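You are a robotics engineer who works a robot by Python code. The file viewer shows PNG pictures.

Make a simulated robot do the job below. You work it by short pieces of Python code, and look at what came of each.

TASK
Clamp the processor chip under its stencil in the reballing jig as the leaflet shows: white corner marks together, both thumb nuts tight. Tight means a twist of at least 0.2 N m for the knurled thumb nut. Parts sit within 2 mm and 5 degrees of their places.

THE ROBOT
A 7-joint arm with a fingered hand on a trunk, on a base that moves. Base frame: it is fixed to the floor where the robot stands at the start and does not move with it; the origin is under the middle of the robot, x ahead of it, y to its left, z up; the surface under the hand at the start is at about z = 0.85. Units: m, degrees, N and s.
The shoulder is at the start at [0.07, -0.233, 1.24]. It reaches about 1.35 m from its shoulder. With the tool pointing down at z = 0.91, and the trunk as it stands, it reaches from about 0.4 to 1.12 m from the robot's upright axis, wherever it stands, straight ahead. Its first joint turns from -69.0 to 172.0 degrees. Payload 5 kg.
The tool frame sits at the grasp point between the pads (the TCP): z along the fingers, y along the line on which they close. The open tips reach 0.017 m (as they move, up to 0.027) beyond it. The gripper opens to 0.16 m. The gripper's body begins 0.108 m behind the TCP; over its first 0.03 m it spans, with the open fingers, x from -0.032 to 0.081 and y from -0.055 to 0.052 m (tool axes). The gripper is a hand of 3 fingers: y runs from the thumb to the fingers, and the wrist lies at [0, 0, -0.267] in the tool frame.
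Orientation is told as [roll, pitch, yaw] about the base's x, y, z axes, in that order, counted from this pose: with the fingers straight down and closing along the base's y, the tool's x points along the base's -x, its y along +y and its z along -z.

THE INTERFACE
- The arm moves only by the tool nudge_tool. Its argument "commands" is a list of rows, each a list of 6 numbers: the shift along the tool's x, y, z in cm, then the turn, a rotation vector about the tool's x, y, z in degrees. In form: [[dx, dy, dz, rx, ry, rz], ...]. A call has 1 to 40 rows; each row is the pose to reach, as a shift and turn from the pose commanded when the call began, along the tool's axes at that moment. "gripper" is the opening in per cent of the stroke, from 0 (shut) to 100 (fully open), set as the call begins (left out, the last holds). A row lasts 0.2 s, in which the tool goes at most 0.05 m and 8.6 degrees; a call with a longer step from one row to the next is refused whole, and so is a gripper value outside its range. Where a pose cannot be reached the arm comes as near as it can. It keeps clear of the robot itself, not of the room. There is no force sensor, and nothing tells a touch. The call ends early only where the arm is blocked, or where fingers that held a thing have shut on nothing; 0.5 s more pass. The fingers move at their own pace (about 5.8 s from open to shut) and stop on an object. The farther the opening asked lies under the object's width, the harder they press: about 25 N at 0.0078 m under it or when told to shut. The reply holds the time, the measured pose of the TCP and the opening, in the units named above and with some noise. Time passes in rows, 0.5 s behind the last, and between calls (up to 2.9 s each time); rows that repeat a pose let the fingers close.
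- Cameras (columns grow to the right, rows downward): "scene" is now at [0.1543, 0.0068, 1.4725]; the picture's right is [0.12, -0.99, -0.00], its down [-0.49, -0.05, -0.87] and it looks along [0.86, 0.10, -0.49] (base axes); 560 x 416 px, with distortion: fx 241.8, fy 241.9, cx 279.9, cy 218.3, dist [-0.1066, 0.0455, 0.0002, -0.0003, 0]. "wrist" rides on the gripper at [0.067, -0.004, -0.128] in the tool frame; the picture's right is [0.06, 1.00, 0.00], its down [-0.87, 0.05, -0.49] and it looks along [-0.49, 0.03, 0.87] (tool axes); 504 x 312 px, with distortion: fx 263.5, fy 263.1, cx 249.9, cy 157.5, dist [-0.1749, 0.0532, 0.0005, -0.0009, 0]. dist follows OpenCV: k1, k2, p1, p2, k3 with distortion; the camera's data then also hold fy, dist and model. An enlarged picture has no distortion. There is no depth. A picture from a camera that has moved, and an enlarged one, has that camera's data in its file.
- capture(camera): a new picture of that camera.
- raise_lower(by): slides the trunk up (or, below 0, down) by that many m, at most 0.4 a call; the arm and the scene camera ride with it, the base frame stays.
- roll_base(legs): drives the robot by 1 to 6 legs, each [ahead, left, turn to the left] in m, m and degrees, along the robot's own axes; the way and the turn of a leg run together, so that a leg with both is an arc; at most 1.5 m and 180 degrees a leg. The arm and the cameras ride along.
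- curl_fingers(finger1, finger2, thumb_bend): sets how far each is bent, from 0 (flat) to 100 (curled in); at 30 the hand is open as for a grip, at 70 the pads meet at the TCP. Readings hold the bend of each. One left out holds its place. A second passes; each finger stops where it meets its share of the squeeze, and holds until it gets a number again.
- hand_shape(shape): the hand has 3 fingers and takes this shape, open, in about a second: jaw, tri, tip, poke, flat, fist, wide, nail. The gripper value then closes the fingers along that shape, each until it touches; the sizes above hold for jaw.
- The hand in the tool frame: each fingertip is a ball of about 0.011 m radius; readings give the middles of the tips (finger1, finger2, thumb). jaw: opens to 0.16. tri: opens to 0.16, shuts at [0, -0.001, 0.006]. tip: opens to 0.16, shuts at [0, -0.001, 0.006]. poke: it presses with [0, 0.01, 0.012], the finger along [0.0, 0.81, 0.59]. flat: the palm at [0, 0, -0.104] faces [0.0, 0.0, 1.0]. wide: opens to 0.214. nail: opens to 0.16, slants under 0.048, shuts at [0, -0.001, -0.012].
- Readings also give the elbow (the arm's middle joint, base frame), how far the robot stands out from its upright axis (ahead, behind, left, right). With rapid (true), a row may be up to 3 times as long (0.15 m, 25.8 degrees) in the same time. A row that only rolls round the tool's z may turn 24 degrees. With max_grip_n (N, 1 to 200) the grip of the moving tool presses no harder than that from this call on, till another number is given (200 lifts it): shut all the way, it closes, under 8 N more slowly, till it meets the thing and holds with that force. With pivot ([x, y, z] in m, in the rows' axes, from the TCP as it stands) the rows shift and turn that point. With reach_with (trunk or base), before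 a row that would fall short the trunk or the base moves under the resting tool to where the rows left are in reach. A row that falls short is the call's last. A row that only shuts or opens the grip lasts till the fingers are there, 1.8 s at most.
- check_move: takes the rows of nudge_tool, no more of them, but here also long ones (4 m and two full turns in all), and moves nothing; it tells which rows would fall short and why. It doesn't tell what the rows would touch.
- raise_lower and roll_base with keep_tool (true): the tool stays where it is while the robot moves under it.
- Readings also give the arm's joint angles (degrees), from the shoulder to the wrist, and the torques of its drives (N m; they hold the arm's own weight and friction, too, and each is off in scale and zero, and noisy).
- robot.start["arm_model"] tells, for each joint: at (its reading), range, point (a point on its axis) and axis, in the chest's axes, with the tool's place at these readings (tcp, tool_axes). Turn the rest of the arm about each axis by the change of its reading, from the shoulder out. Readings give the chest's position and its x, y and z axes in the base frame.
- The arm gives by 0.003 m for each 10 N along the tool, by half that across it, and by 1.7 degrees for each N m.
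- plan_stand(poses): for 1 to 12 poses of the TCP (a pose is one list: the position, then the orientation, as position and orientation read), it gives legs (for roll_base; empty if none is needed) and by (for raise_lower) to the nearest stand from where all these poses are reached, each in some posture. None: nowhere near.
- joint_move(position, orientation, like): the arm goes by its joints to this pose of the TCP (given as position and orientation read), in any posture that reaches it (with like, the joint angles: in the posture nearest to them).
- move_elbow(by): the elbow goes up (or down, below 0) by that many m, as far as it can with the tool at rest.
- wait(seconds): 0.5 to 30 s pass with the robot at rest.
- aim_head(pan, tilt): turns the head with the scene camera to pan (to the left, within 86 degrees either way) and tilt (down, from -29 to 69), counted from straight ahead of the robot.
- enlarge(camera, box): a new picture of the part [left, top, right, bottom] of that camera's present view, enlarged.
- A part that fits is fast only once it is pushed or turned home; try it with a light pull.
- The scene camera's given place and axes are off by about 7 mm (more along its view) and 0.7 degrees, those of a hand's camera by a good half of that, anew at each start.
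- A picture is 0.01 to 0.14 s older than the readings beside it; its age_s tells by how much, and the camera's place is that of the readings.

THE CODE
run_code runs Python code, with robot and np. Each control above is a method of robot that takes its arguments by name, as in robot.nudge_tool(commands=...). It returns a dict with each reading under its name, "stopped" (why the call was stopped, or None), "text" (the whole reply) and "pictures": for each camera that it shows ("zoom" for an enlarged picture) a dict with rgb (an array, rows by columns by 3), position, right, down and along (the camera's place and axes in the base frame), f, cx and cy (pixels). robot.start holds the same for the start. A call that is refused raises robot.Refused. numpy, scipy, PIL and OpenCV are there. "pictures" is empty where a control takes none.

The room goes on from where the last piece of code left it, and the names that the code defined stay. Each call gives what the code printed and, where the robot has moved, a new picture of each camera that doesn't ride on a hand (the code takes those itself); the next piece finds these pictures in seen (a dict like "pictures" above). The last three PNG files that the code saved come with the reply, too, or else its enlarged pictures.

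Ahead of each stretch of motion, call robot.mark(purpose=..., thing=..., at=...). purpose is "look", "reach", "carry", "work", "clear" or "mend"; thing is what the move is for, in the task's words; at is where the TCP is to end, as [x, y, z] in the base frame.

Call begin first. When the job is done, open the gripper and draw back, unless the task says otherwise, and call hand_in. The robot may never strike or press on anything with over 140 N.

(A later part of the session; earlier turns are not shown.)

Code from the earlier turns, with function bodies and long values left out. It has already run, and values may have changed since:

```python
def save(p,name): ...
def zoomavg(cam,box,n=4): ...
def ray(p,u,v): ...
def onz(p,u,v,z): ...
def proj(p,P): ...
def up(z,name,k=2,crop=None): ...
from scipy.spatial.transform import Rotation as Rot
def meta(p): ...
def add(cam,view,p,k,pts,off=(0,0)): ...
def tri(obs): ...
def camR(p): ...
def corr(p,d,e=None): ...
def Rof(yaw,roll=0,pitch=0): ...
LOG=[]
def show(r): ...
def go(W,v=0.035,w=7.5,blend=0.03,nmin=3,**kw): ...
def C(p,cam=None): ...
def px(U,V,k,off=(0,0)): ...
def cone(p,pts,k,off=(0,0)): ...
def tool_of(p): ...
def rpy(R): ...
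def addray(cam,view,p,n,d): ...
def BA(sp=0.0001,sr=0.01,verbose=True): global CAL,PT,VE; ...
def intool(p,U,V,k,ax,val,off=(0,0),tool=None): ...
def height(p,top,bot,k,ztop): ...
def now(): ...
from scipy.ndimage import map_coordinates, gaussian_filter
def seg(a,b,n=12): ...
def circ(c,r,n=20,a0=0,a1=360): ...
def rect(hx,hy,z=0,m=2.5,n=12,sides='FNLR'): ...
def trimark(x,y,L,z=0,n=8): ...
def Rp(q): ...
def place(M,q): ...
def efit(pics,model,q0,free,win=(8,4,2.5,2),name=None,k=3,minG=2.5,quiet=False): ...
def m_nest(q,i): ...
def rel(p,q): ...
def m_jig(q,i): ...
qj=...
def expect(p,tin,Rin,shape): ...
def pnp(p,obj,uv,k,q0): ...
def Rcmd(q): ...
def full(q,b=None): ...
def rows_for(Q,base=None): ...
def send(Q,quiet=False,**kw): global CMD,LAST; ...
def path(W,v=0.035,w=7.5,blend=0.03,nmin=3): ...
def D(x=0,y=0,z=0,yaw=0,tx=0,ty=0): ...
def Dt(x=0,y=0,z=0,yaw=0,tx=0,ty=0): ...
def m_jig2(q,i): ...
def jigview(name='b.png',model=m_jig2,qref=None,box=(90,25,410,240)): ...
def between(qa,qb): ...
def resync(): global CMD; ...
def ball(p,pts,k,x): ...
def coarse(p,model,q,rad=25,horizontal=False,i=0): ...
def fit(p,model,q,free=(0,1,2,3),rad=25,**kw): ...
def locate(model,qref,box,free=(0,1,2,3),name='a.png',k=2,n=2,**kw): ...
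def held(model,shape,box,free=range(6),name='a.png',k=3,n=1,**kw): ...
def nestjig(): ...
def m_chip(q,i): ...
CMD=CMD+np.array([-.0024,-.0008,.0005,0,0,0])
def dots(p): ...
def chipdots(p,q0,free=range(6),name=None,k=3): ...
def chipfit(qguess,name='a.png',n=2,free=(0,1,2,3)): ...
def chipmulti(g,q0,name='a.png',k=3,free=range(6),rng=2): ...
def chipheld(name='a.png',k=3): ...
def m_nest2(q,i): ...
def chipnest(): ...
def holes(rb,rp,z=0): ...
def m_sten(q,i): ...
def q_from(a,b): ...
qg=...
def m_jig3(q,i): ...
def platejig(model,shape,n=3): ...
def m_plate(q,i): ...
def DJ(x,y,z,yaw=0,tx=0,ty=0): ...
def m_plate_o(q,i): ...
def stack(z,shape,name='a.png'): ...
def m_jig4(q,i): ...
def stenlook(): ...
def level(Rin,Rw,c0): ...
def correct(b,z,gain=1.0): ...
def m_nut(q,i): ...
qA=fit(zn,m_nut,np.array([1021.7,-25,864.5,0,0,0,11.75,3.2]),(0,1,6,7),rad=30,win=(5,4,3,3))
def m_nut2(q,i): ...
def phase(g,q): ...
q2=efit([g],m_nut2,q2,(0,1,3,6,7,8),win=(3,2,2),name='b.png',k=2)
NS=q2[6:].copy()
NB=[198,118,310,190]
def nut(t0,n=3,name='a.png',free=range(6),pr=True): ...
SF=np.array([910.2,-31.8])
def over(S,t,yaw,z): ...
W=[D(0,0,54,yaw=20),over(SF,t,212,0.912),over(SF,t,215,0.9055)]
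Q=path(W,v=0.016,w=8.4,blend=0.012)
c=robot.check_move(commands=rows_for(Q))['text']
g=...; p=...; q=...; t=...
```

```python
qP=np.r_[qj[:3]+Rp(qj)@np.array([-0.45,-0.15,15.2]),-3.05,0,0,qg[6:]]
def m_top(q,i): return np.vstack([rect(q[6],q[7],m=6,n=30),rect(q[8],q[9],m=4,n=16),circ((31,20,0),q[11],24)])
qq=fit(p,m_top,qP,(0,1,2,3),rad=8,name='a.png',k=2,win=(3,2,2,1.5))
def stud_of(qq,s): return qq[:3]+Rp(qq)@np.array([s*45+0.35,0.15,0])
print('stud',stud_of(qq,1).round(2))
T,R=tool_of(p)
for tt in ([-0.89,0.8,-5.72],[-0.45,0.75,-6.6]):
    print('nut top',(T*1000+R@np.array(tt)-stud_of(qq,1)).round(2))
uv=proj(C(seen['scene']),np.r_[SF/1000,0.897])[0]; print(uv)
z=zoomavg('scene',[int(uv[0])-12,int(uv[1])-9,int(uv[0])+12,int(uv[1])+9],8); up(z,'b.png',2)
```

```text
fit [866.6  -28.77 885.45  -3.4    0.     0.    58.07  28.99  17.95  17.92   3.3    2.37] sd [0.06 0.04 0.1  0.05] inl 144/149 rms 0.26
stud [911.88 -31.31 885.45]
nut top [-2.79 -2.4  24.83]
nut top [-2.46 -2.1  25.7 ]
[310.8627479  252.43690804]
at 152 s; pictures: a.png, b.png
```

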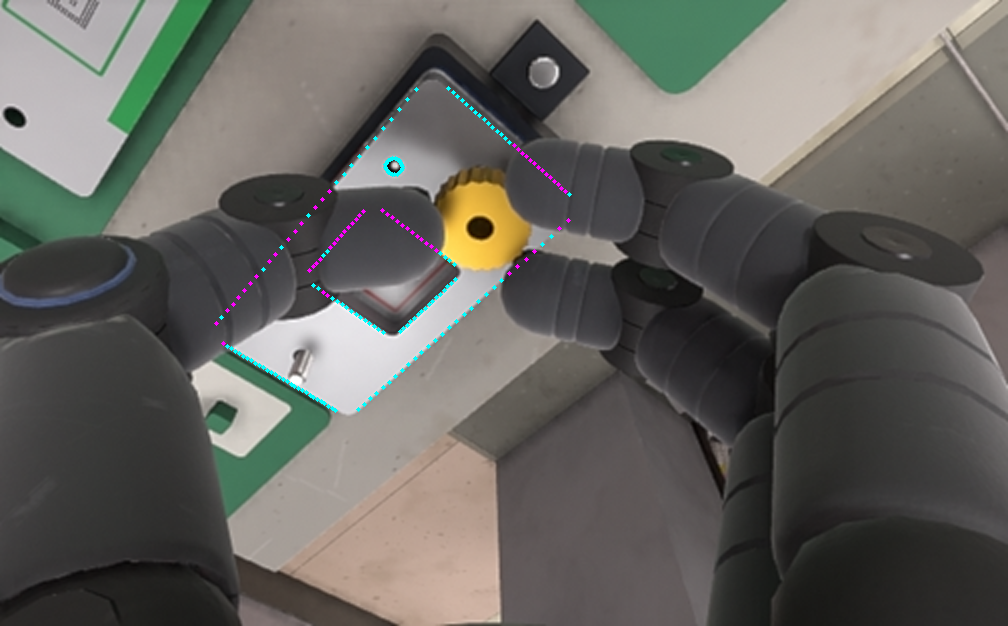

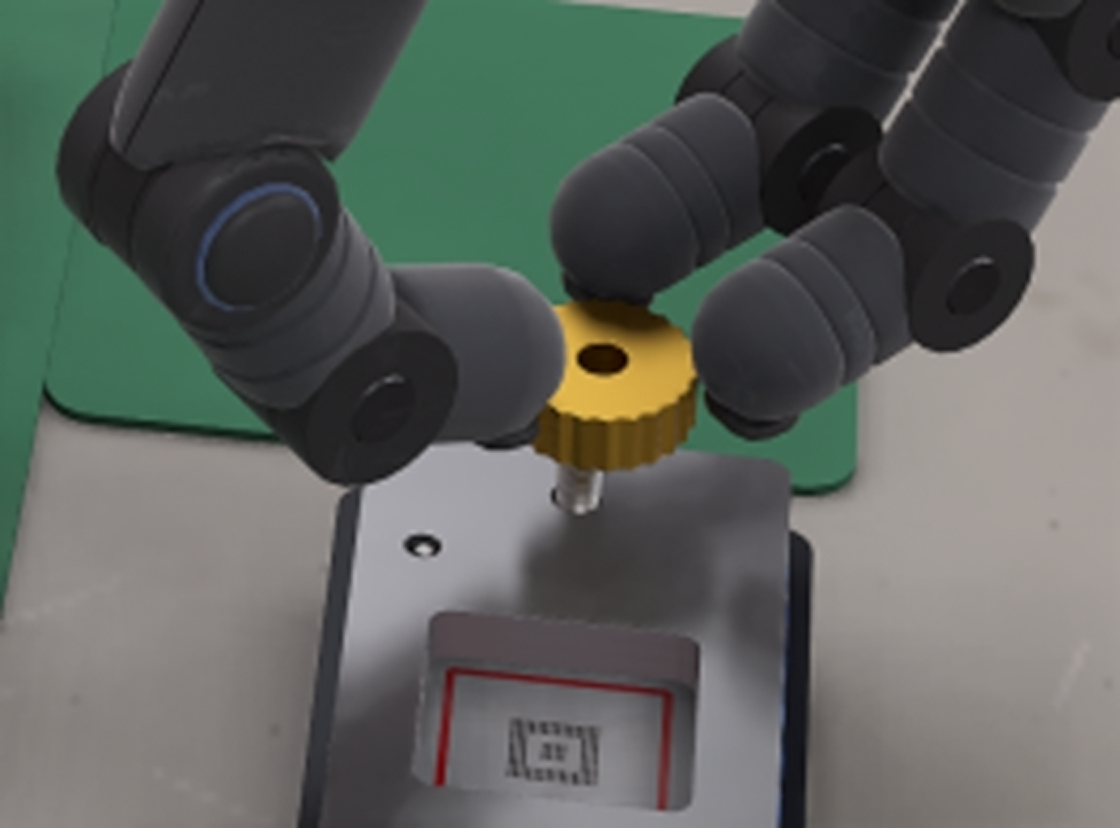

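```python
cz=C(z); a=onz(cz,*px(602,358,2),0.885+0.0253); b_=onz(cz,*px(578,498,2),0.885); print('scene offset',((a-b_)*1000).round(2))
def nutstud(s,t0,name='b.png'):
    g,q,t=nut(t0)
    p=zoomavg('wrist',[130,30,390,290],3)
    qq=fit(p,m_top,qP,(0,1,2,3),rad=8,name=name,k=2,win=(3,2,2,1.5))
    T,R=tool_of(p); d=T*1000+R@t-stud_of(qq,s); print('nut top - stud foot',d.round(2),' tcp - stud foot',(T*1000-stud_of(qq,s)).round(2)); return t,d
def sc(S,name='c.png',n=6):
    uv=proj(C(seen['scene']),np.r_[S/1000,0.897])[0]
    z=zoomavg('scene',[int(uv[0])-12,int(uv[1])-9,int(uv[0])+12,int(uv[1])+9],n); up(z,name,2); return z
r=send([D(1.1,0.9,0.2),D(2.1,1.8,0.2)])
t,d=nutstud(1,t); z=sc(SF)
```

```text
scene offset [-1.86 -1.47 25.3 ]
t 153.1 pos [0.9121, -0.0304, 0.9058] ori [0.0, -0.1, -145.0] open 0.0117 stopped None
 cmd [  0.9122  -0.0289   0.9057 215.       0.       0.    ] tips [[0.0151, 0.0152, -0.012], [-0.0148, 0.0172, -0.0106], [-0.0004, -0.0198, -0.0134]] bend [73.0, 72.0, 57.0]
 q [111.8, 9.8, -128.4, 76.6, -60.9, 28.3, -148.0] tau [52.76, 1.15, 10.86, -12.3, -0.02, -0.16, 0.44]
fit [909.74 -30.16 911.17   2.99  -0.84  -1.66  12.91  12.25   3.42] sd [0.08 0.07 0.21 0.11 0.26 0.21] inl 116/139 rms 0.39
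nut in tool [-0.77  0.8  -5.95] axis in tool (deg) [-1.07 -1.65] axis in world [-1.7   0.75]
fit [865.33 -27.73 884.84  -3.33   0.     0.    58.07  28.99  17.95  17.92   3.3    2.37] sd [0.04 0.03 0.07 0.04] inl 140/145 rms 0.19
nut top - stud foot [-0.87  0.05 26.32]  tcp - stud foot [-0.7   1.14 20.37]
at 153 s; pictures: scene, a.png, b.png, c.png
```

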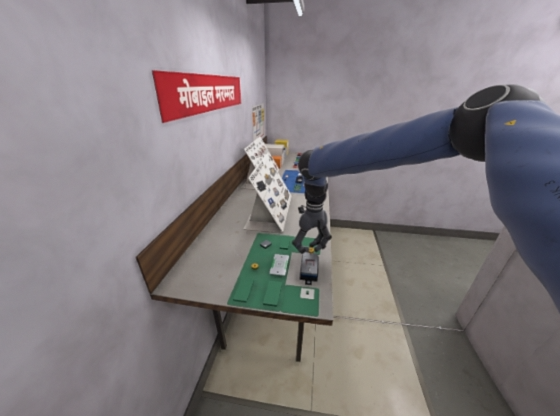

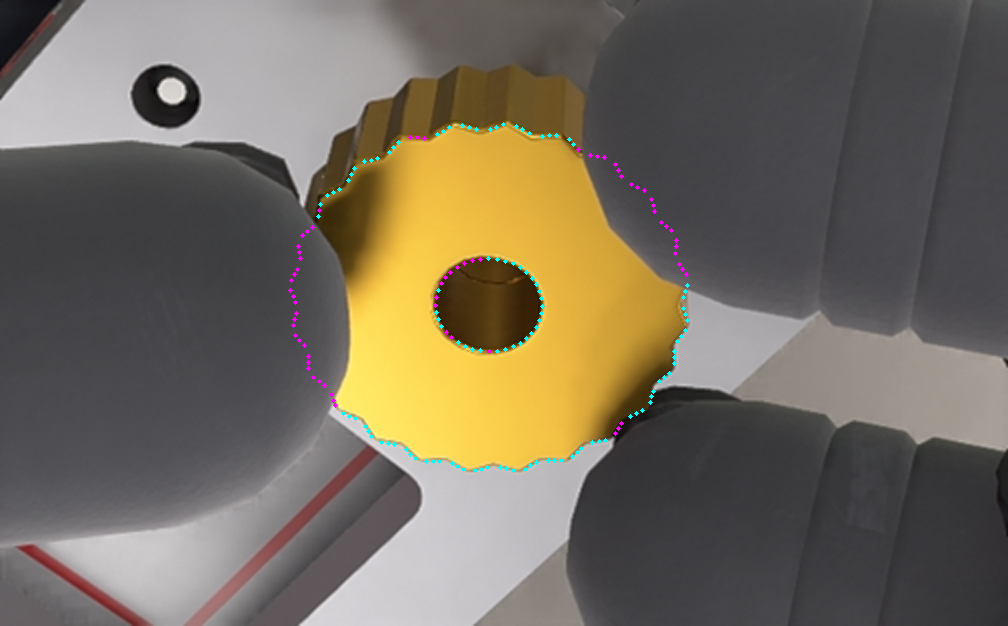

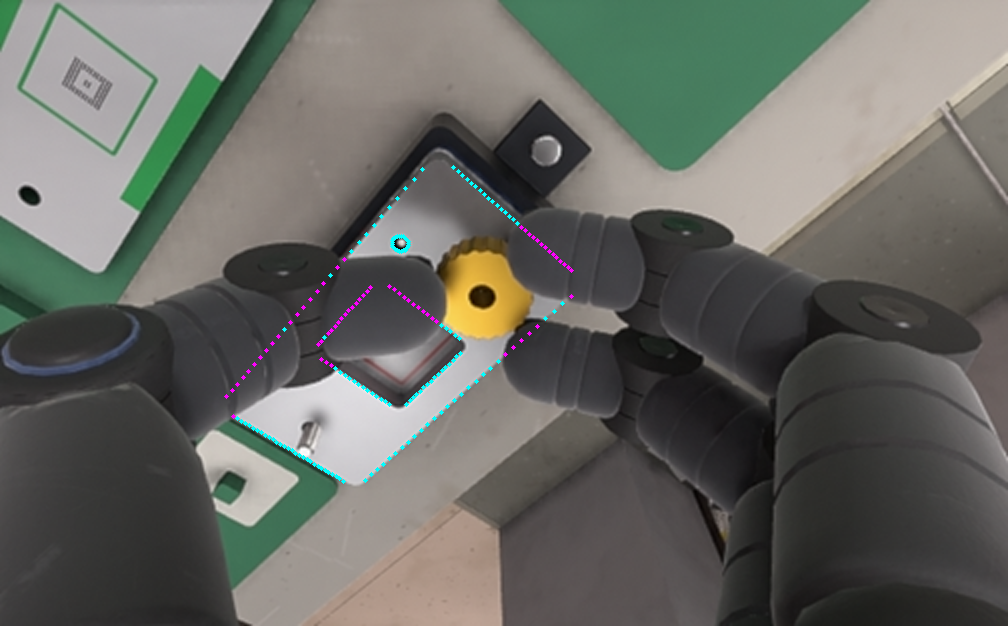

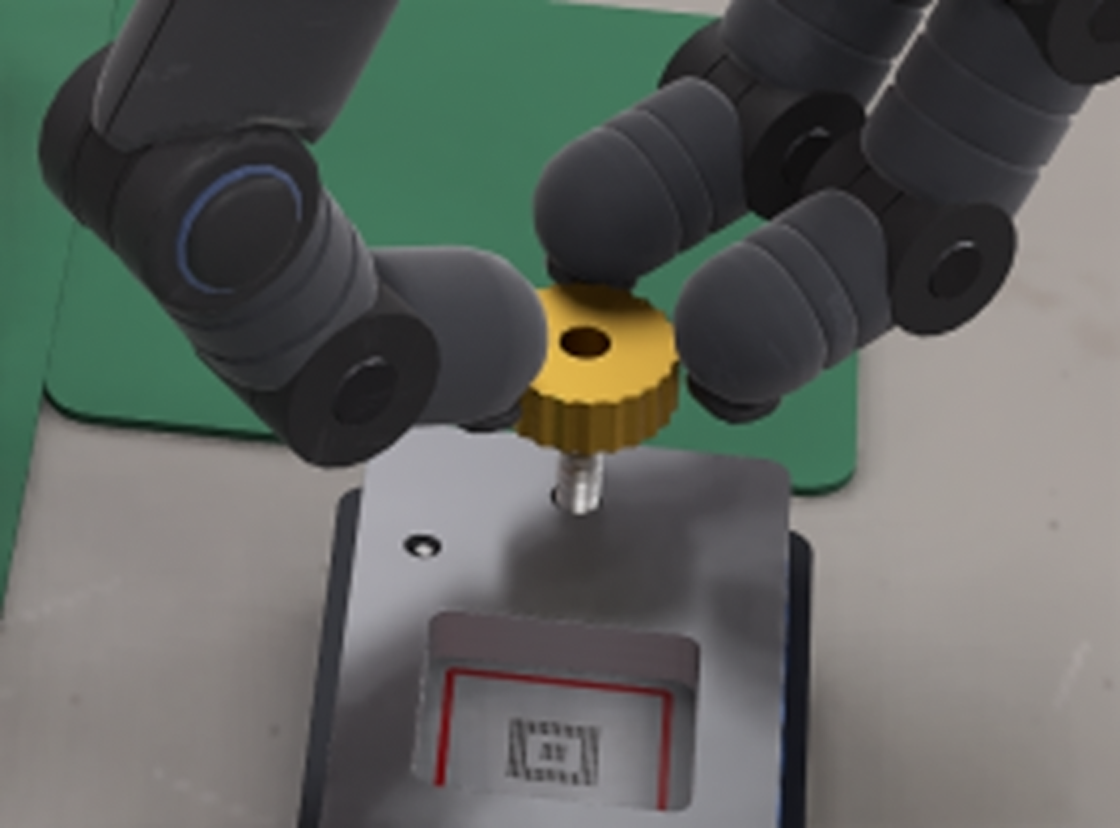

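```python
r=send([D(0,0,-1.3),D(0,0,-2.8),D(0,0,-4.0)])
t,d=nutstud(1,t); z=sc(SF)
```

```text
t 154.2 pos [0.9107, -0.0296, 0.9026] ori [-0.1, -0.1, -145.0] open 0.0117 stopped None
 cmd [  0.9122  -0.0289   0.9017 215.       0.       0.    ] tips [[0.0151, 0.0152, -0.012], [-0.0148, 0.0172, -0.0106], [-0.0004, -0.0198, -0.0134]] bend [73.0, 72.0, 57.0]
 q [111.5, 9.7, -128.4, 76.6, -60.7, 28.1, -147.9] tau [52.67, 0.31, 10.86, -11.88, 0.28, -0.09, 0.47]
fit [910.74 -31.24 907.32   2.91  -0.65  -1.95  12.91  12.25   3.42] sd [0.08 0.07 0.2  0.12 0.23 0.2 ] inl 119/139 rms 0.38
nut in tool [-0.79  0.81 -5.96] axis in tool (deg) [-1.53 -1.65] axis in world [-1.98  0.55]
fit [866.56 -29.11 885.13  -3.26   0.     0.    58.07  28.99  17.95  17.92   3.3    2.37] sd [0.06 0.04 0.08 0.05] inl 145/149 rms 0.24
nut top - stud foot [-1.1   0.3  22.19]  tcp - stud foot [-0.95  1.4  16.23]
at 154 s; pictures: scene, a.png, b.png, c.png
```

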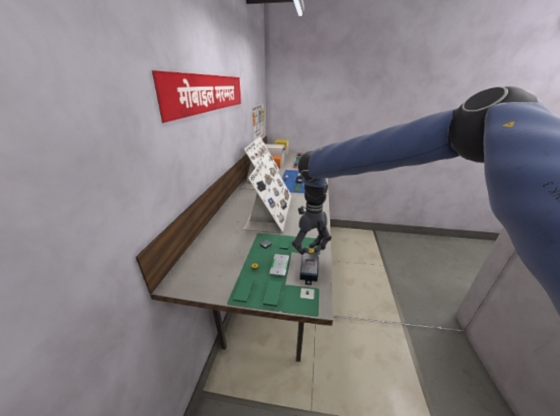

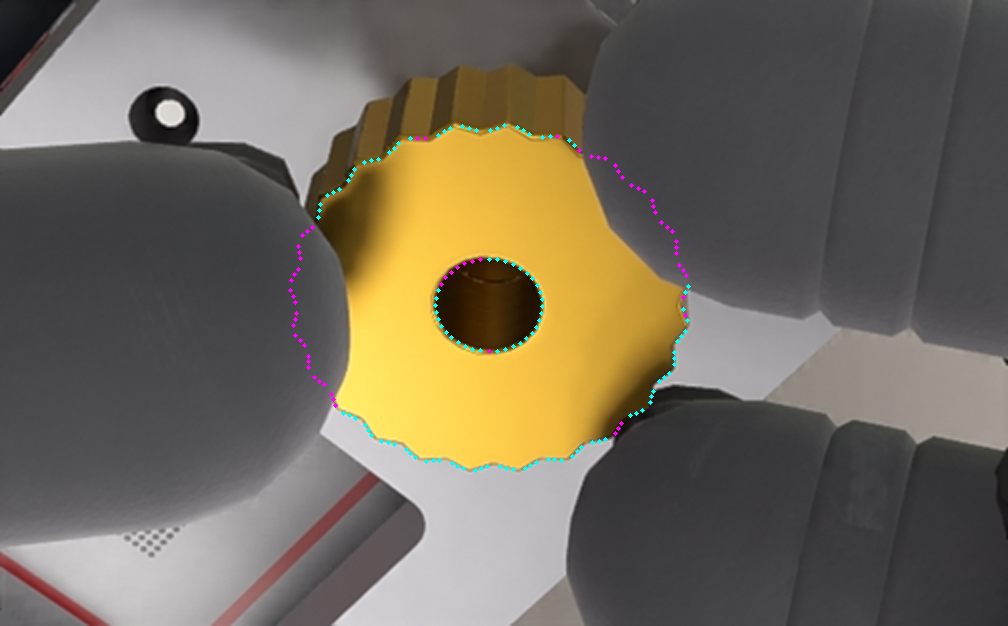

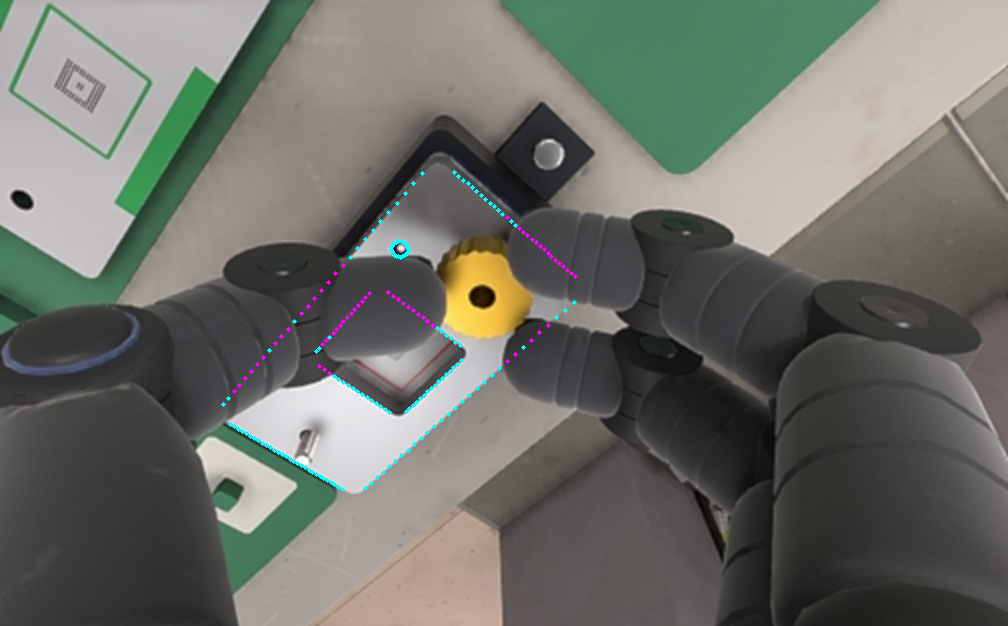

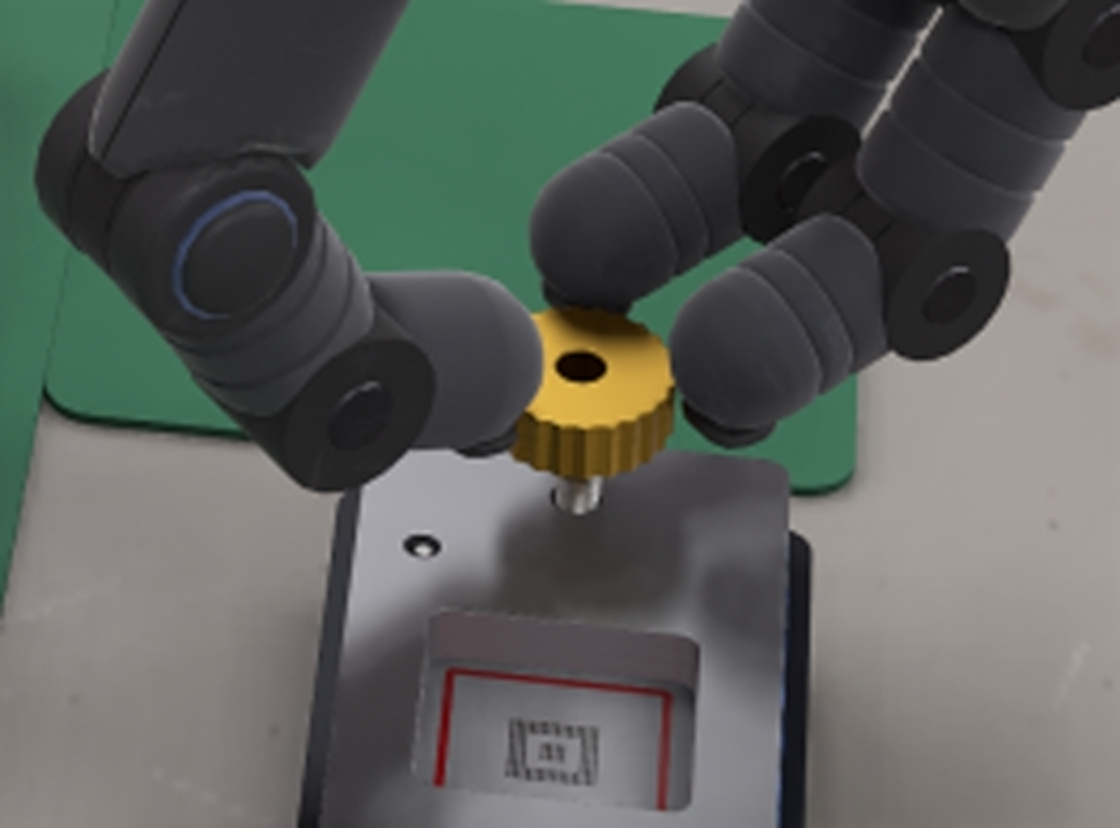

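```python
r=send([D(0.3,-0.3,-1.2),D(0.4,-0.3,-2.5)])
t,d=nutstud(1,t); z=sc(SF)
```

```text
t 154.9 pos [0.9126, -0.0296, 0.8989] ori [-0.1, -0.1, -145.0] open 0.0117 stopped None
 cmd [  0.9126  -0.0292   0.8992 215.       0.       0.    ] tips [[0.0151, 0.0152, -0.012], [-0.0148, 0.0172, -0.0106], [-0.0004, -0.0198, -0.0134]] bend [73.0, 72.0, 57.0]
 q [111.3, 9.6, -128.5, 76.3, -60.6, 28.1, -148.1] tau [53.22, 0.24, 10.87, -13.11, 0.74, -0.62, 0.38]
fit [912.14 -32.12 906.08   3.09  -0.98  -1.13  12.91  12.25   3.42] sd [0.1  0.08 0.24 0.13 0.32 0.21] inl 119/138 rms 0.41
nut in tool [-0.79  0.84 -5.89] axis in tool (deg) [-0.6  -1.43] axis in world [-1.18  0.91]
fit [866.66 -29.91 886.16  -3.16   0.     0.    58.07  28.99  17.95  17.92   3.3    2.37] sd [0.05 0.03 0.07 0.04] inl 139/144 rms 0.23
nut top - stud foot [ 0.19  0.15 19.92]  tcp - stud foot [ 0.35  1.27 14.03]
at 155 s; pictures: scene, a.png, b.png, c.png
```

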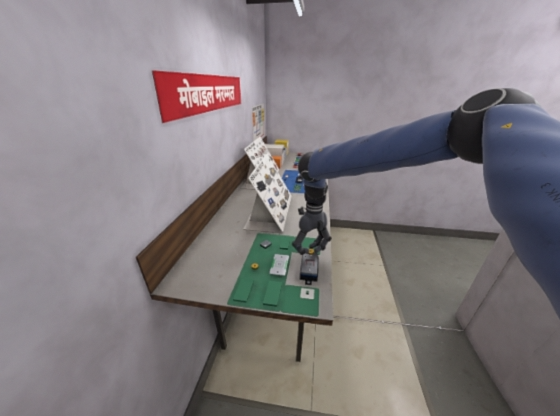

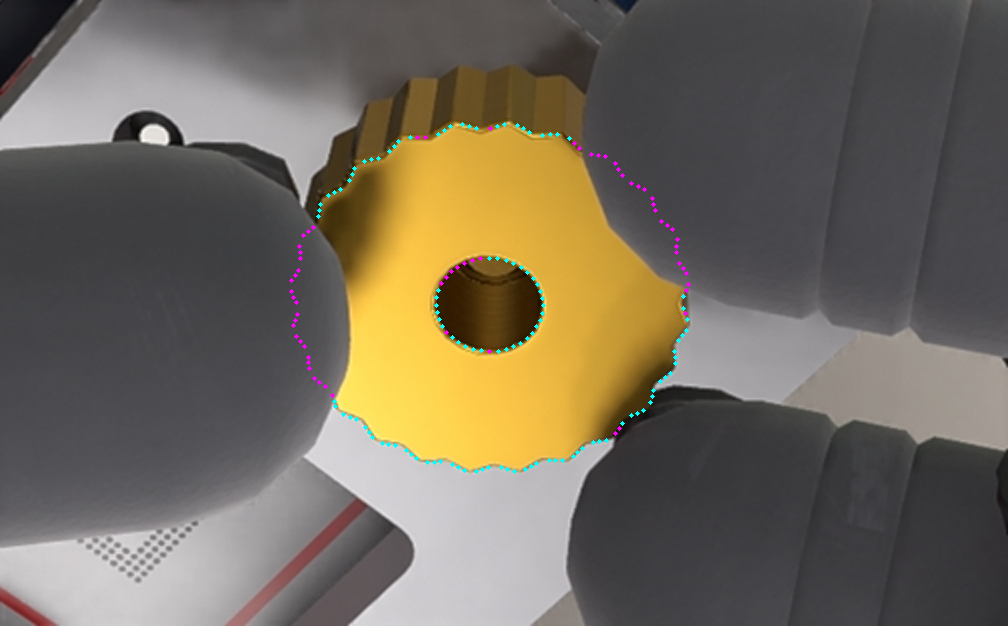

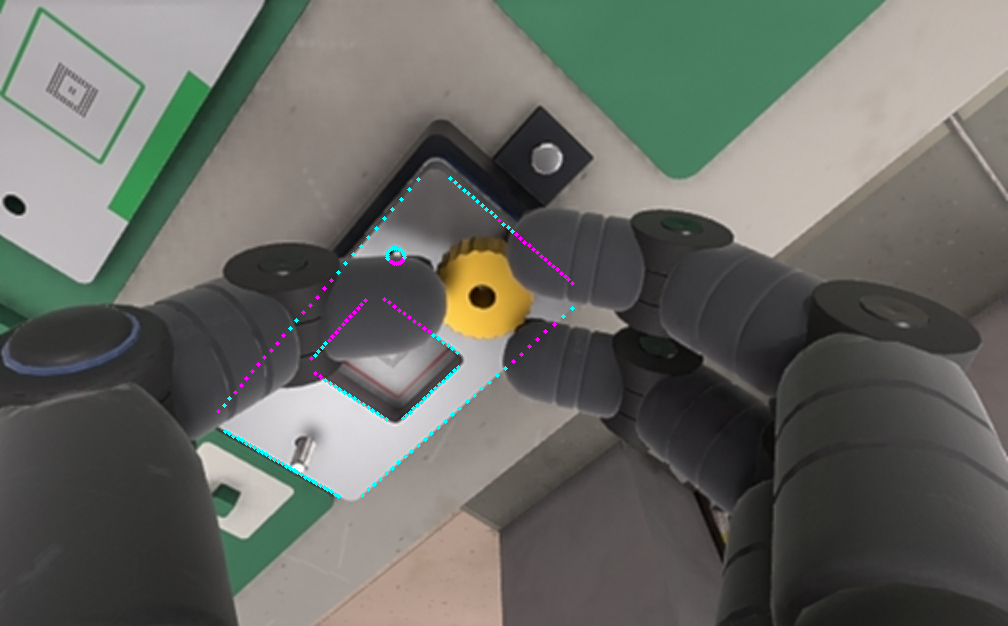

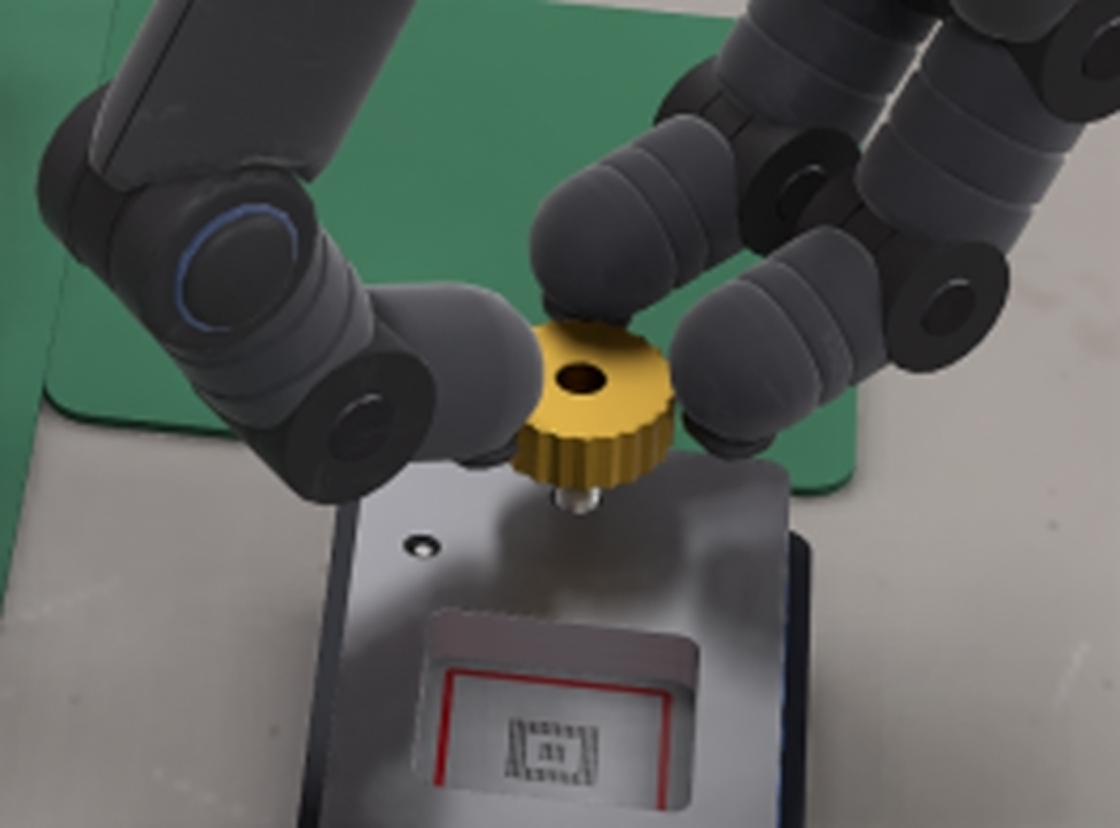

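```python
r=send([D(-0.2,-0.2,-1.0),D(-0.3,-0.2,-2.0)])
t,d=nutstud(1,t,name=None); z=sc(SF)
```

```text
t 155.8 pos [0.9111, -0.0302, 0.8977] ori [-0.1, -0.1, -145.0] open 0.0113 stopped None
 cmd [  0.9123  -0.0294   0.8972 215.       0.       0.    ] tips [[0.0147, 0.015, -0.0106], [-0.0148, 0.0172, -0.0106], [-0.0004, -0.0198, -0.0134]] bend [73.0, 72.0, 57.0]
 q [111.2, 9.7, -128.5, 76.4, -60.5, 28.0, -148.0] tau [54.53, 0.16, 11.88, -13.02, 0.88, -0.55, 0.42]
fit [911.71 -32.74 901.07   5.12   0.5    1.11  12.91  12.25   3.42] sd [0.09 0.07 0.21 0.12 0.25 0.19] inl 132/138 rms 0.39
nut in tool [-0.94  1.27 -4.74] axis in tool (deg) [0.51 0.82] axis in world [ 1.15 -0.4 ]
fit [866.55 -29.65 884.67  -3.22   0.     0.    58.07  28.99  17.95  17.92   3.3    2.37] sd [0.07 0.04 0.08 0.06] inl 138/144 rms 0.25
nut top - stud foot [-0.13 -0.69 16.4 ]  tcp - stud foot [-0.11  0.89 11.66]
at 156 s; pictures: scene, a.png, c.png
```

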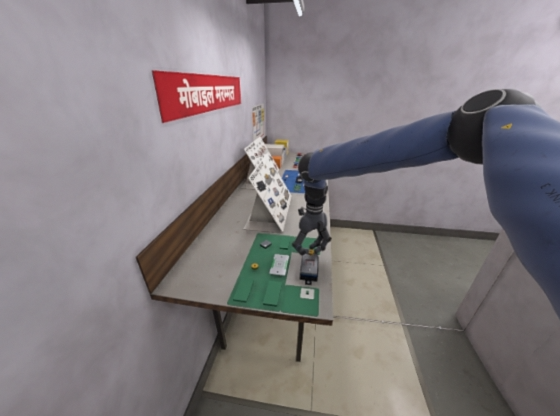

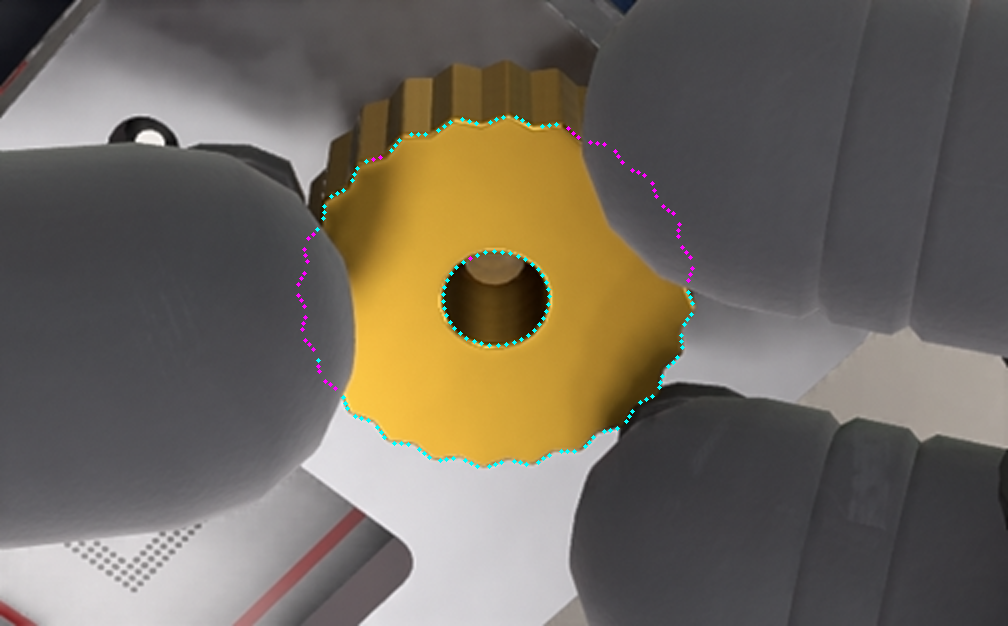

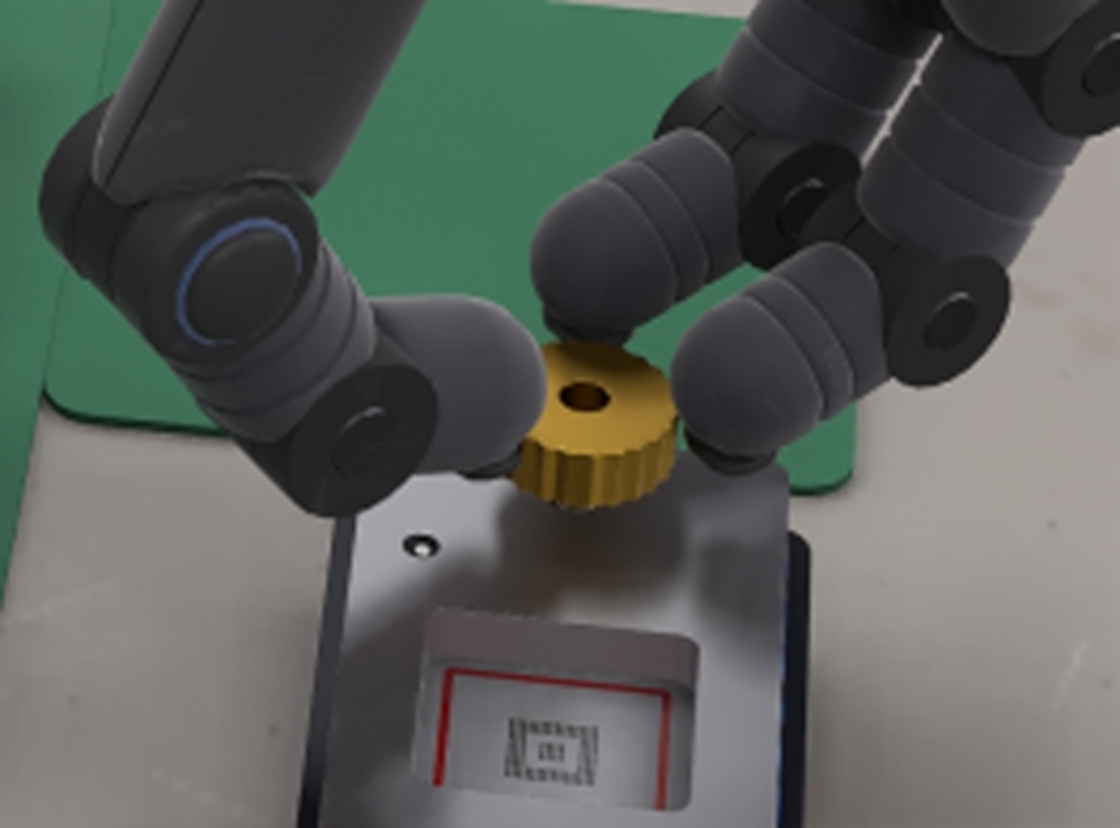

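```python
def turn(deg,piv=(0,0),dz=0,step=24,hold=0,quiet=False,ramp=True,**kw):
    """clockwise (seen from above) for deg>0; dz mm down"""
    global CMD,LAST
    n=1
    while True:
        wt=np.ones(n)
        if ramp and n>2: wt[0]=wt[-1]=.5
        if abs(deg)/wt.sum()<=step-1e-6: break
        n+=1
    u=np.r_[np.zeros(hold),np.cumsum(wt)/wt.sum()]
    rows=[[0,0,float(dz*s/10),0,0,float(deg*s)] for s in u]; pv=np.r_[piv[:2],0]/1000
    if np.any(pv): kw['pivot']=[float(v) for v in pv]
    r=robot.nudge_tool(commands=rows,**kw)
    P=CMD[:3]+Rof(CMD[3])@pv; yaw=CMD[3]-deg
    CMD=np.r_[P-Rof(yaw)@pv-[0,0,dz/1000],yaw,0,0]; LAST=r; LOG.append((CMD.copy(),{k:v for k,v in r.items() if k!='pictures'}))
    if not quiet: show(r)
    return r
robot.mark(purpose='work',thing='thumb nut',at=[0.9102,-0.0318,0.893])
try: r=turn(100,(-0.9,1.1),dz=0.8,step=20)
except robot.Refused as e: print('refused',e)
t,d=nutstud(1,t,name='b.png')
```

```text
t 157.6 pos [0.9118, -0.0328, 0.8972] ori [-0.1, 0.2, 115.0] open 0.0116 stopped None
 cmd [  0.9135  -0.0311   0.8964 115.       0.       0.    ] tips [[0.0156, 0.0145, -0.0113], [-0.0148, 0.0172, -0.0106], [-0.0004, -0.0198, -0.0134]] bend [72.0, 72.0, 57.0]
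 q [105.2, 13.0, -116.4, 74.1, -71.7, 19.9, -54.1] tau [54.33, -0.46, 12.6, -10.59, 1.46, -1.39, 0.09]
fit [910.94 -31.63 901.55  -4.35  -0.14  -0.31  12.91  12.25   3.42] sd [0.03 0.05 0.12 0.07 0.12 0.14] inl 129/136 rms 0.27
nut in tool [-0.49  1.51 -5.67] axis in tool (deg) [-0.29 -0.13] axis in world [-0.3   0.17]
fit [865.61 -28.22 883.9   -3.17   0.     0.    58.07  28.99  17.95  17.92   3.3    2.37] sd [0.08 0.14 0.26 0.13] inl 87/96 rms 0.37
nut top - stud foot [ 0.04 -1.05 17.65]  tcp - stud foot [ 1.65 -0.85 11.99]
at 158 s; pictures: scene, a.png, b.png
```

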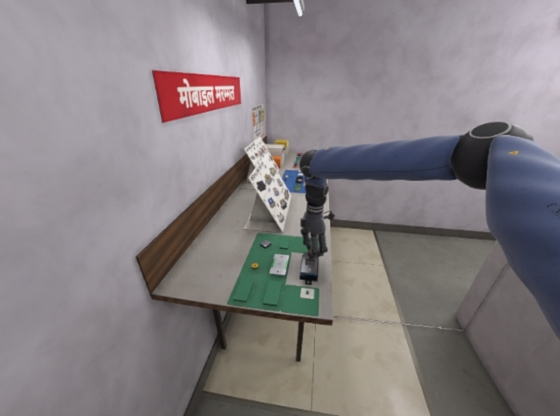

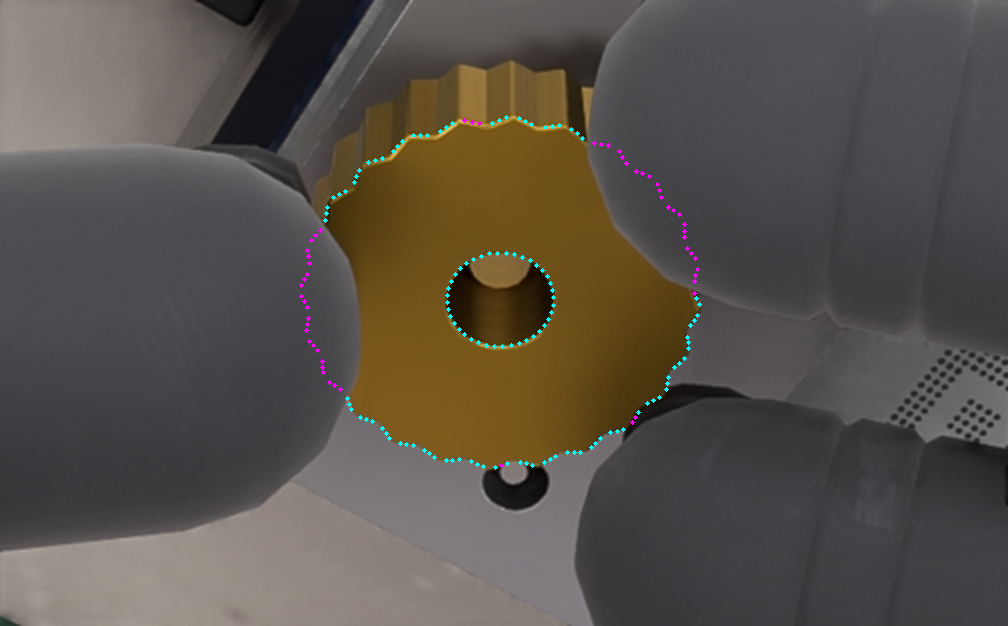

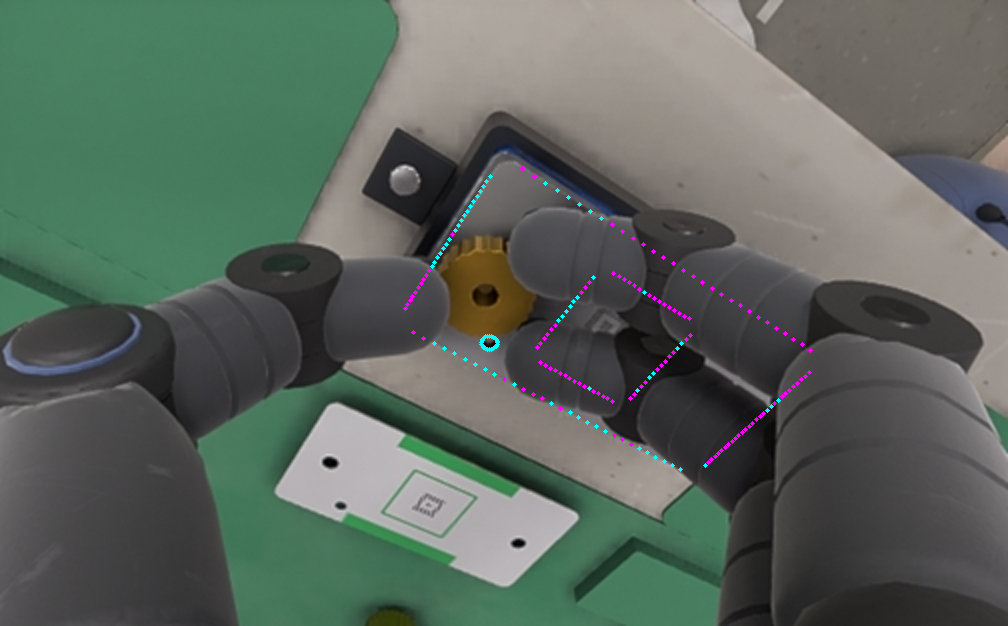

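```python
AM=robot.start['arm_model']
print([k for k in LAST.keys()])
def fk(qd):
    R=np.eye(3); tt=np.zeros(3); ax=[];pt=[]
    for i in range(7):
        a=np.array(AM['axis'][i]); p=np.array(AM['point'][i]); ax.append(R@a); pt.append(R@p+tt)
        Ri=Rot.from_rotvec(a/np.linalg.norm(a)*np.radians(qd[i]-AM['at'][i])).as_matrix()
        tt=tt+R@(p-Ri@p); R=R@Ri
    P=R@np.array(AM['tcp'])+tt; ax=np.array(ax); pt=np.array(pt)
    return P,R,ax,pt
def side(r):
    P,R,ax,pt=fk(r['joint angles']); J=np.cross(ax,P-pt); tau=np.array(r['joint torques'])
    F=np.linalg.solve(J[4:6,:2],tau[4:6]-[0.07,-0.13]); return F,J
F,J=side(LAST); print('force of hand on nut (xy)',F.round(1)); print(J.round(2))
print('tau less side',(np.array(LAST['joint torques'])-J[:,:2]@F).round(2))
for c,l in LOG[-5:]: print(c.round(4),side(l)[0].round(1),(np.array(l['joint torques'])-side(l)[1][:,:2]@side(l)[0]).round(2))
rr=[robot.capture(camera='wrist') for i in range(4)]
print([ (x.get('joint torques'),x.get('time')) for x in rr])
print(np.round([l['joint torques'][6] for c,l in LOG],2))
```

```text
['stopped', 'text', 'time', 'position', 'orientation', 'opening', 'shape', 'bend', 'fingertips', 'joint angles', 'joint torques', 'elbow', "joints allow a turn about the tool's z of", 'trunk travel left (down, up)', 'robot x, y, heading', 'stands out', 'chest position', 'chest axes', 'head pan, tilt', 'pictures']
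force of hand on nut (xy) [6.1 1.2]
[[ 0.33  0.    0.84]
 [ 0.2  -0.72  0.06]
 [ 0.02  0.53  0.38]
 [-0.47  0.2  -0.17]
 [ 0.17  0.3   0.  ]
 [-0.23  0.13 -0.  ]
 [-0.   -0.   -0.  ]]
tau less side [52.3  -0.76 11.81 -8.01  0.07 -0.13  0.09]
[  0.9122  -0.0289   0.9057 215.       0.       0.    ] [-0.  -0.3] [ 52.76   0.96  11.04 -12.26   0.07  -0.13   0.44]
[  0.9122  -0.0289   0.9017 215.       0.       0.    ] [0.1 0.6] [ 52.63   0.71  10.47 -11.91   0.07  -0.13   0.47]
[  0.9126  -0.0292   0.8992 215.       0.       0.    ] [2.5 1.2] [ 52.4    0.52  10.22 -11.97   0.07  -0.13   0.38]
[  0.9123  -0.0294   0.8972 215.       0.       0.    ] [2.4 1.6] [ 53.73   0.78  10.92 -11.99   0.07  -0.13   0.42]
[  0.9135  -0.0311   0.8964 115.       0.       0.    ] [6.1 1.2] [52.3  -0.76 11.81 -8.01  0.07 -0.13  0.09]
[(None, None), (None, None), (None, None), (None, None)]
[0.47 0.48 0.38 0.47 0.48 0.41 0.41 0.38 0.41 0.44 0.33 0.37 0.35 0.42 0.38 0.38 0.34 0.49 0.47 0.36 0.37 0.48 0.48 0.45 0.32 0.38 0.45 0.44 0.37 0.35 0.38
 0.39 0.42 0.48 0.39 0.39 0.43 0.4  0.37 0.42 0.39 0.36 0.39 0.36 0.5  0.35 0.37 0.41 0.36 0.37 0.35 0.37 0.41 0.4  0.41 0.39 0.36 0.37 0.25 0.47 0.41 0.47
 0.47 0.51 0.36 0.44 0.36 0.47 0.47 0.43 0.33 0.43 0.38 0.46 0.37 0.43 0.48 0.4  0.45 0.42 0.45 0.46 0.44 0.47 0.38 0.42 0.09]
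at 158 s; pictures: none, as the robot has not moved
```

```python
def turn(deg,piv=(0,0),dz=0,shift=(0,0),step=24,hold=0,tail=0,quiet=False,ramp=True,**kw):
    """clockwise (seen from above) for deg>0; dz mm down; shift mm in base xy"""
    global CMD,LAST
    n=1
    while True:
        wt=np.ones(n)
        if ramp and n>2: wt[0]=wt[-1]=.5
        if abs(deg)/wt.sum()<=step-1e-6: break
        n+=1
    u=np.r_[np.zeros(hold),np.cumsum(wt)/wt.sum(),np.ones(tail)]; sh=Rof(CMD[3]).T@np.r_[shift,0]/10
    rows=[[float(sh[0]*min(1,3*s)),float(sh[1]*min(1,3*s)),float(dz*s/10),0,0,float(deg*s)] for s in u]; pv=np.r_[piv[:2],0]/1000
    if np.any(pv): kw['pivot']=[float(v) for v in pv]
    r=robot.nudge_tool(commands=rows,**kw)
    P=CMD[:3]+Rof(CMD[3])@pv+np.r_[shift,0]/1000; yaw=CMD[3]-deg
    CMD=np.r_[P-Rof(yaw)@pv-[0,0,dz/1000],yaw,0,0]; LAST=r; LOG.append((CMD.copy(),{k:v for k,v in r.items() if k!='pictures'}))
    if not quiet: show(r); print(' side',side(r)[0].round(1),'room',r["joints allow a turn about the tool's z of"])
    return r
print(LAST["joints allow a turn about the tool's z of"])
r=turn(205,(-0.6,1.3),dz=0.6,shift=(-0.9,-0.2),step=22)
g,q,t=nut(t); z=sc(SF)
```

```text
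[230.0, -130.0]
t 160.2 pos [0.9103, -0.0313, 0.8961] ori [-0.3, -0.1, -90.4] open 0.0117 stopped None
 cmd [  0.9099  -0.0307   0.8958 -90.       0.       0.    ] tips [[0.0156, 0.0145, -0.0113], [-0.0148, 0.0172, -0.0106], [-0.0004, -0.0198, -0.0134]] bend [72.0, 72.0, 57.0]
 q [100.0, 14.5, -106.2, 72.0, -80.1, 13.3, 147.7] tau [53.88, 3.31, 12.01, -5.41, -0.99, -0.56, 0.45]
 side [-0.3 -3.4] room [20.0, -340.0]
fit [911.43 -32.77 901.62   0.45   0.06   0.37  12.91  12.25   3.42] sd [0.01 0.09 0.17 0.1  0.19 0.17] inl 122/139 rms 0.32
nut in tool [-0.6   1.48 -5.42] axis in tool (deg) [-0.17  0.08] axis in world [ 0.37 -0.06]
at 160 s; pictures: scene, a.png, c.png
```

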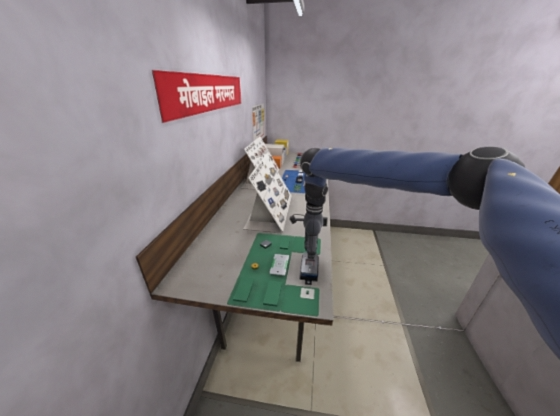

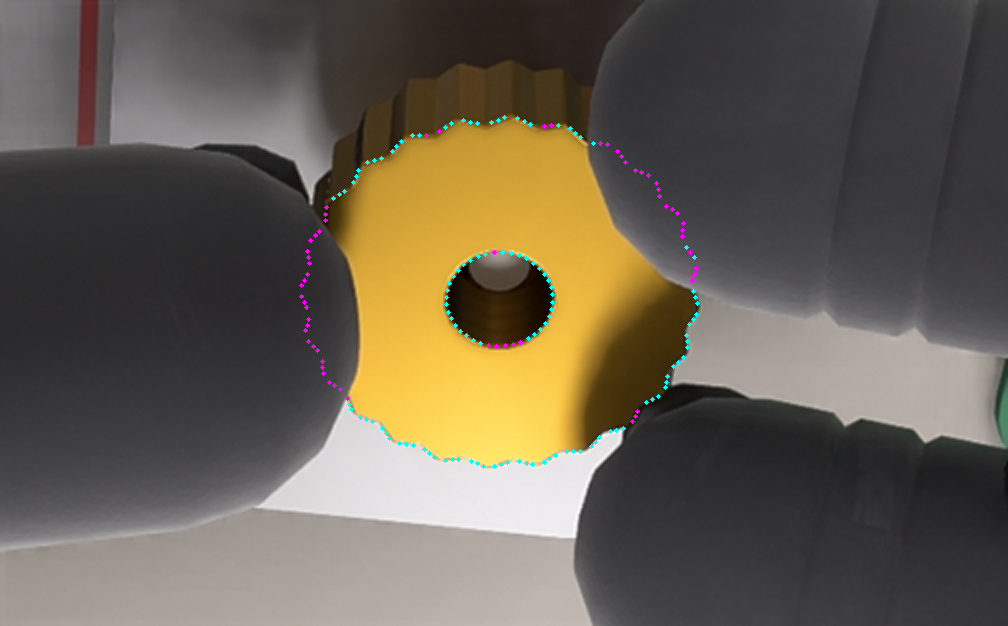

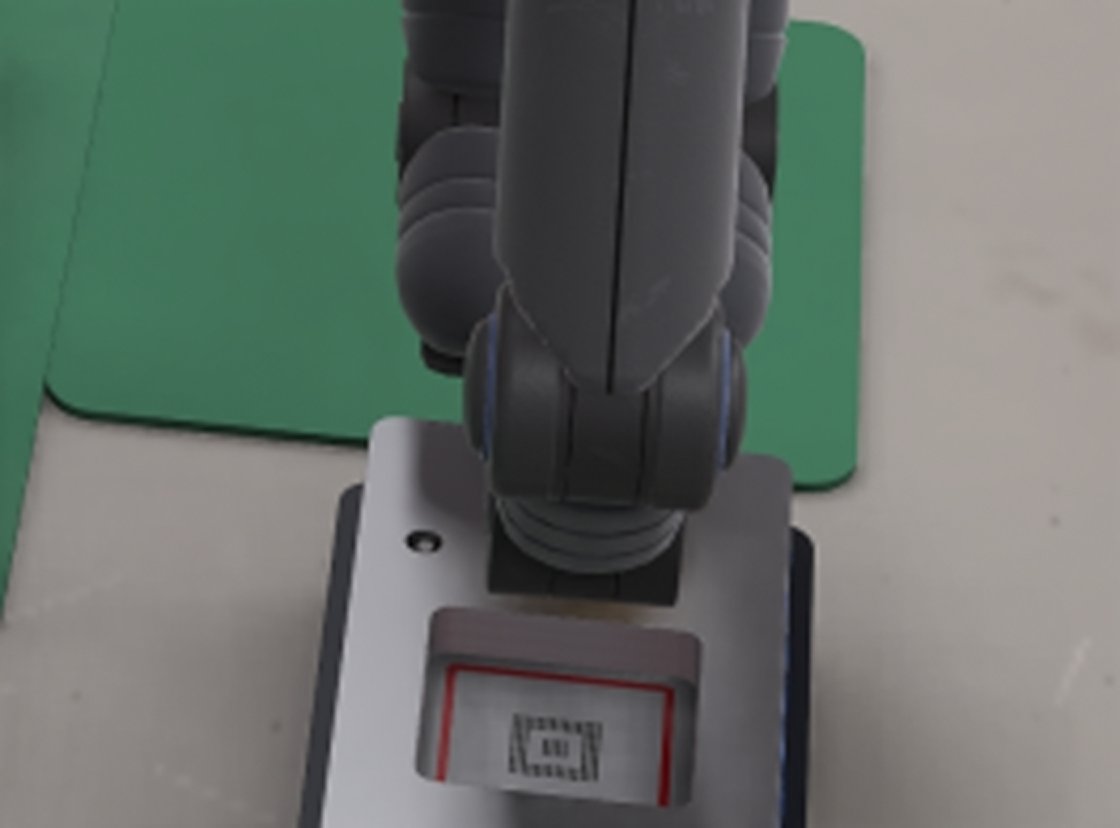

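```python
r=turn(-315,(-0.6,1.3),dz=1.3,shift=(0,0.3),hold=2,gripper=14)
g,q,t=nut([-0.5,1.5,-6.7]); z=sc(SF)
```

```text
t 164.8 pos [0.9097, -0.0305, 0.8953] ori [-0.1, -0.1, -134.9] open 0.022 stopped None
 cmd [  0.9107  -0.0297   0.8945 225.       0.       0.    ] tips [[0.0148, 0.0219, -0.0118], [-0.0152, 0.022, -0.0117], [-0.0003, -0.0228, -0.0126]] bend [70.0, 70.0, 55.0]
 q [119.1, 2.6, -146.9, 80.1, -38.5, 36.7, -145.2] tau [51.64, 4.61, 7.17, -15.35, -0.01, -0.14, 0.41]
 side [-0.  -0.3] room [340.0, -20.0]
fit [912.23 -32.37 901.51   0.17   0.24   0.76  12.91  12.25   3.42] sd [0.04 0.05 0.13 0.09 0.16 0.15] inl 174/184 rms 0.38
nut in tool [-0.32  1.75 -6.51] axis in tool (deg) [0.22 0.85] axis in world [ 0.77 -0.24]
at 165 s; pictures: scene, a.png, c.png
```

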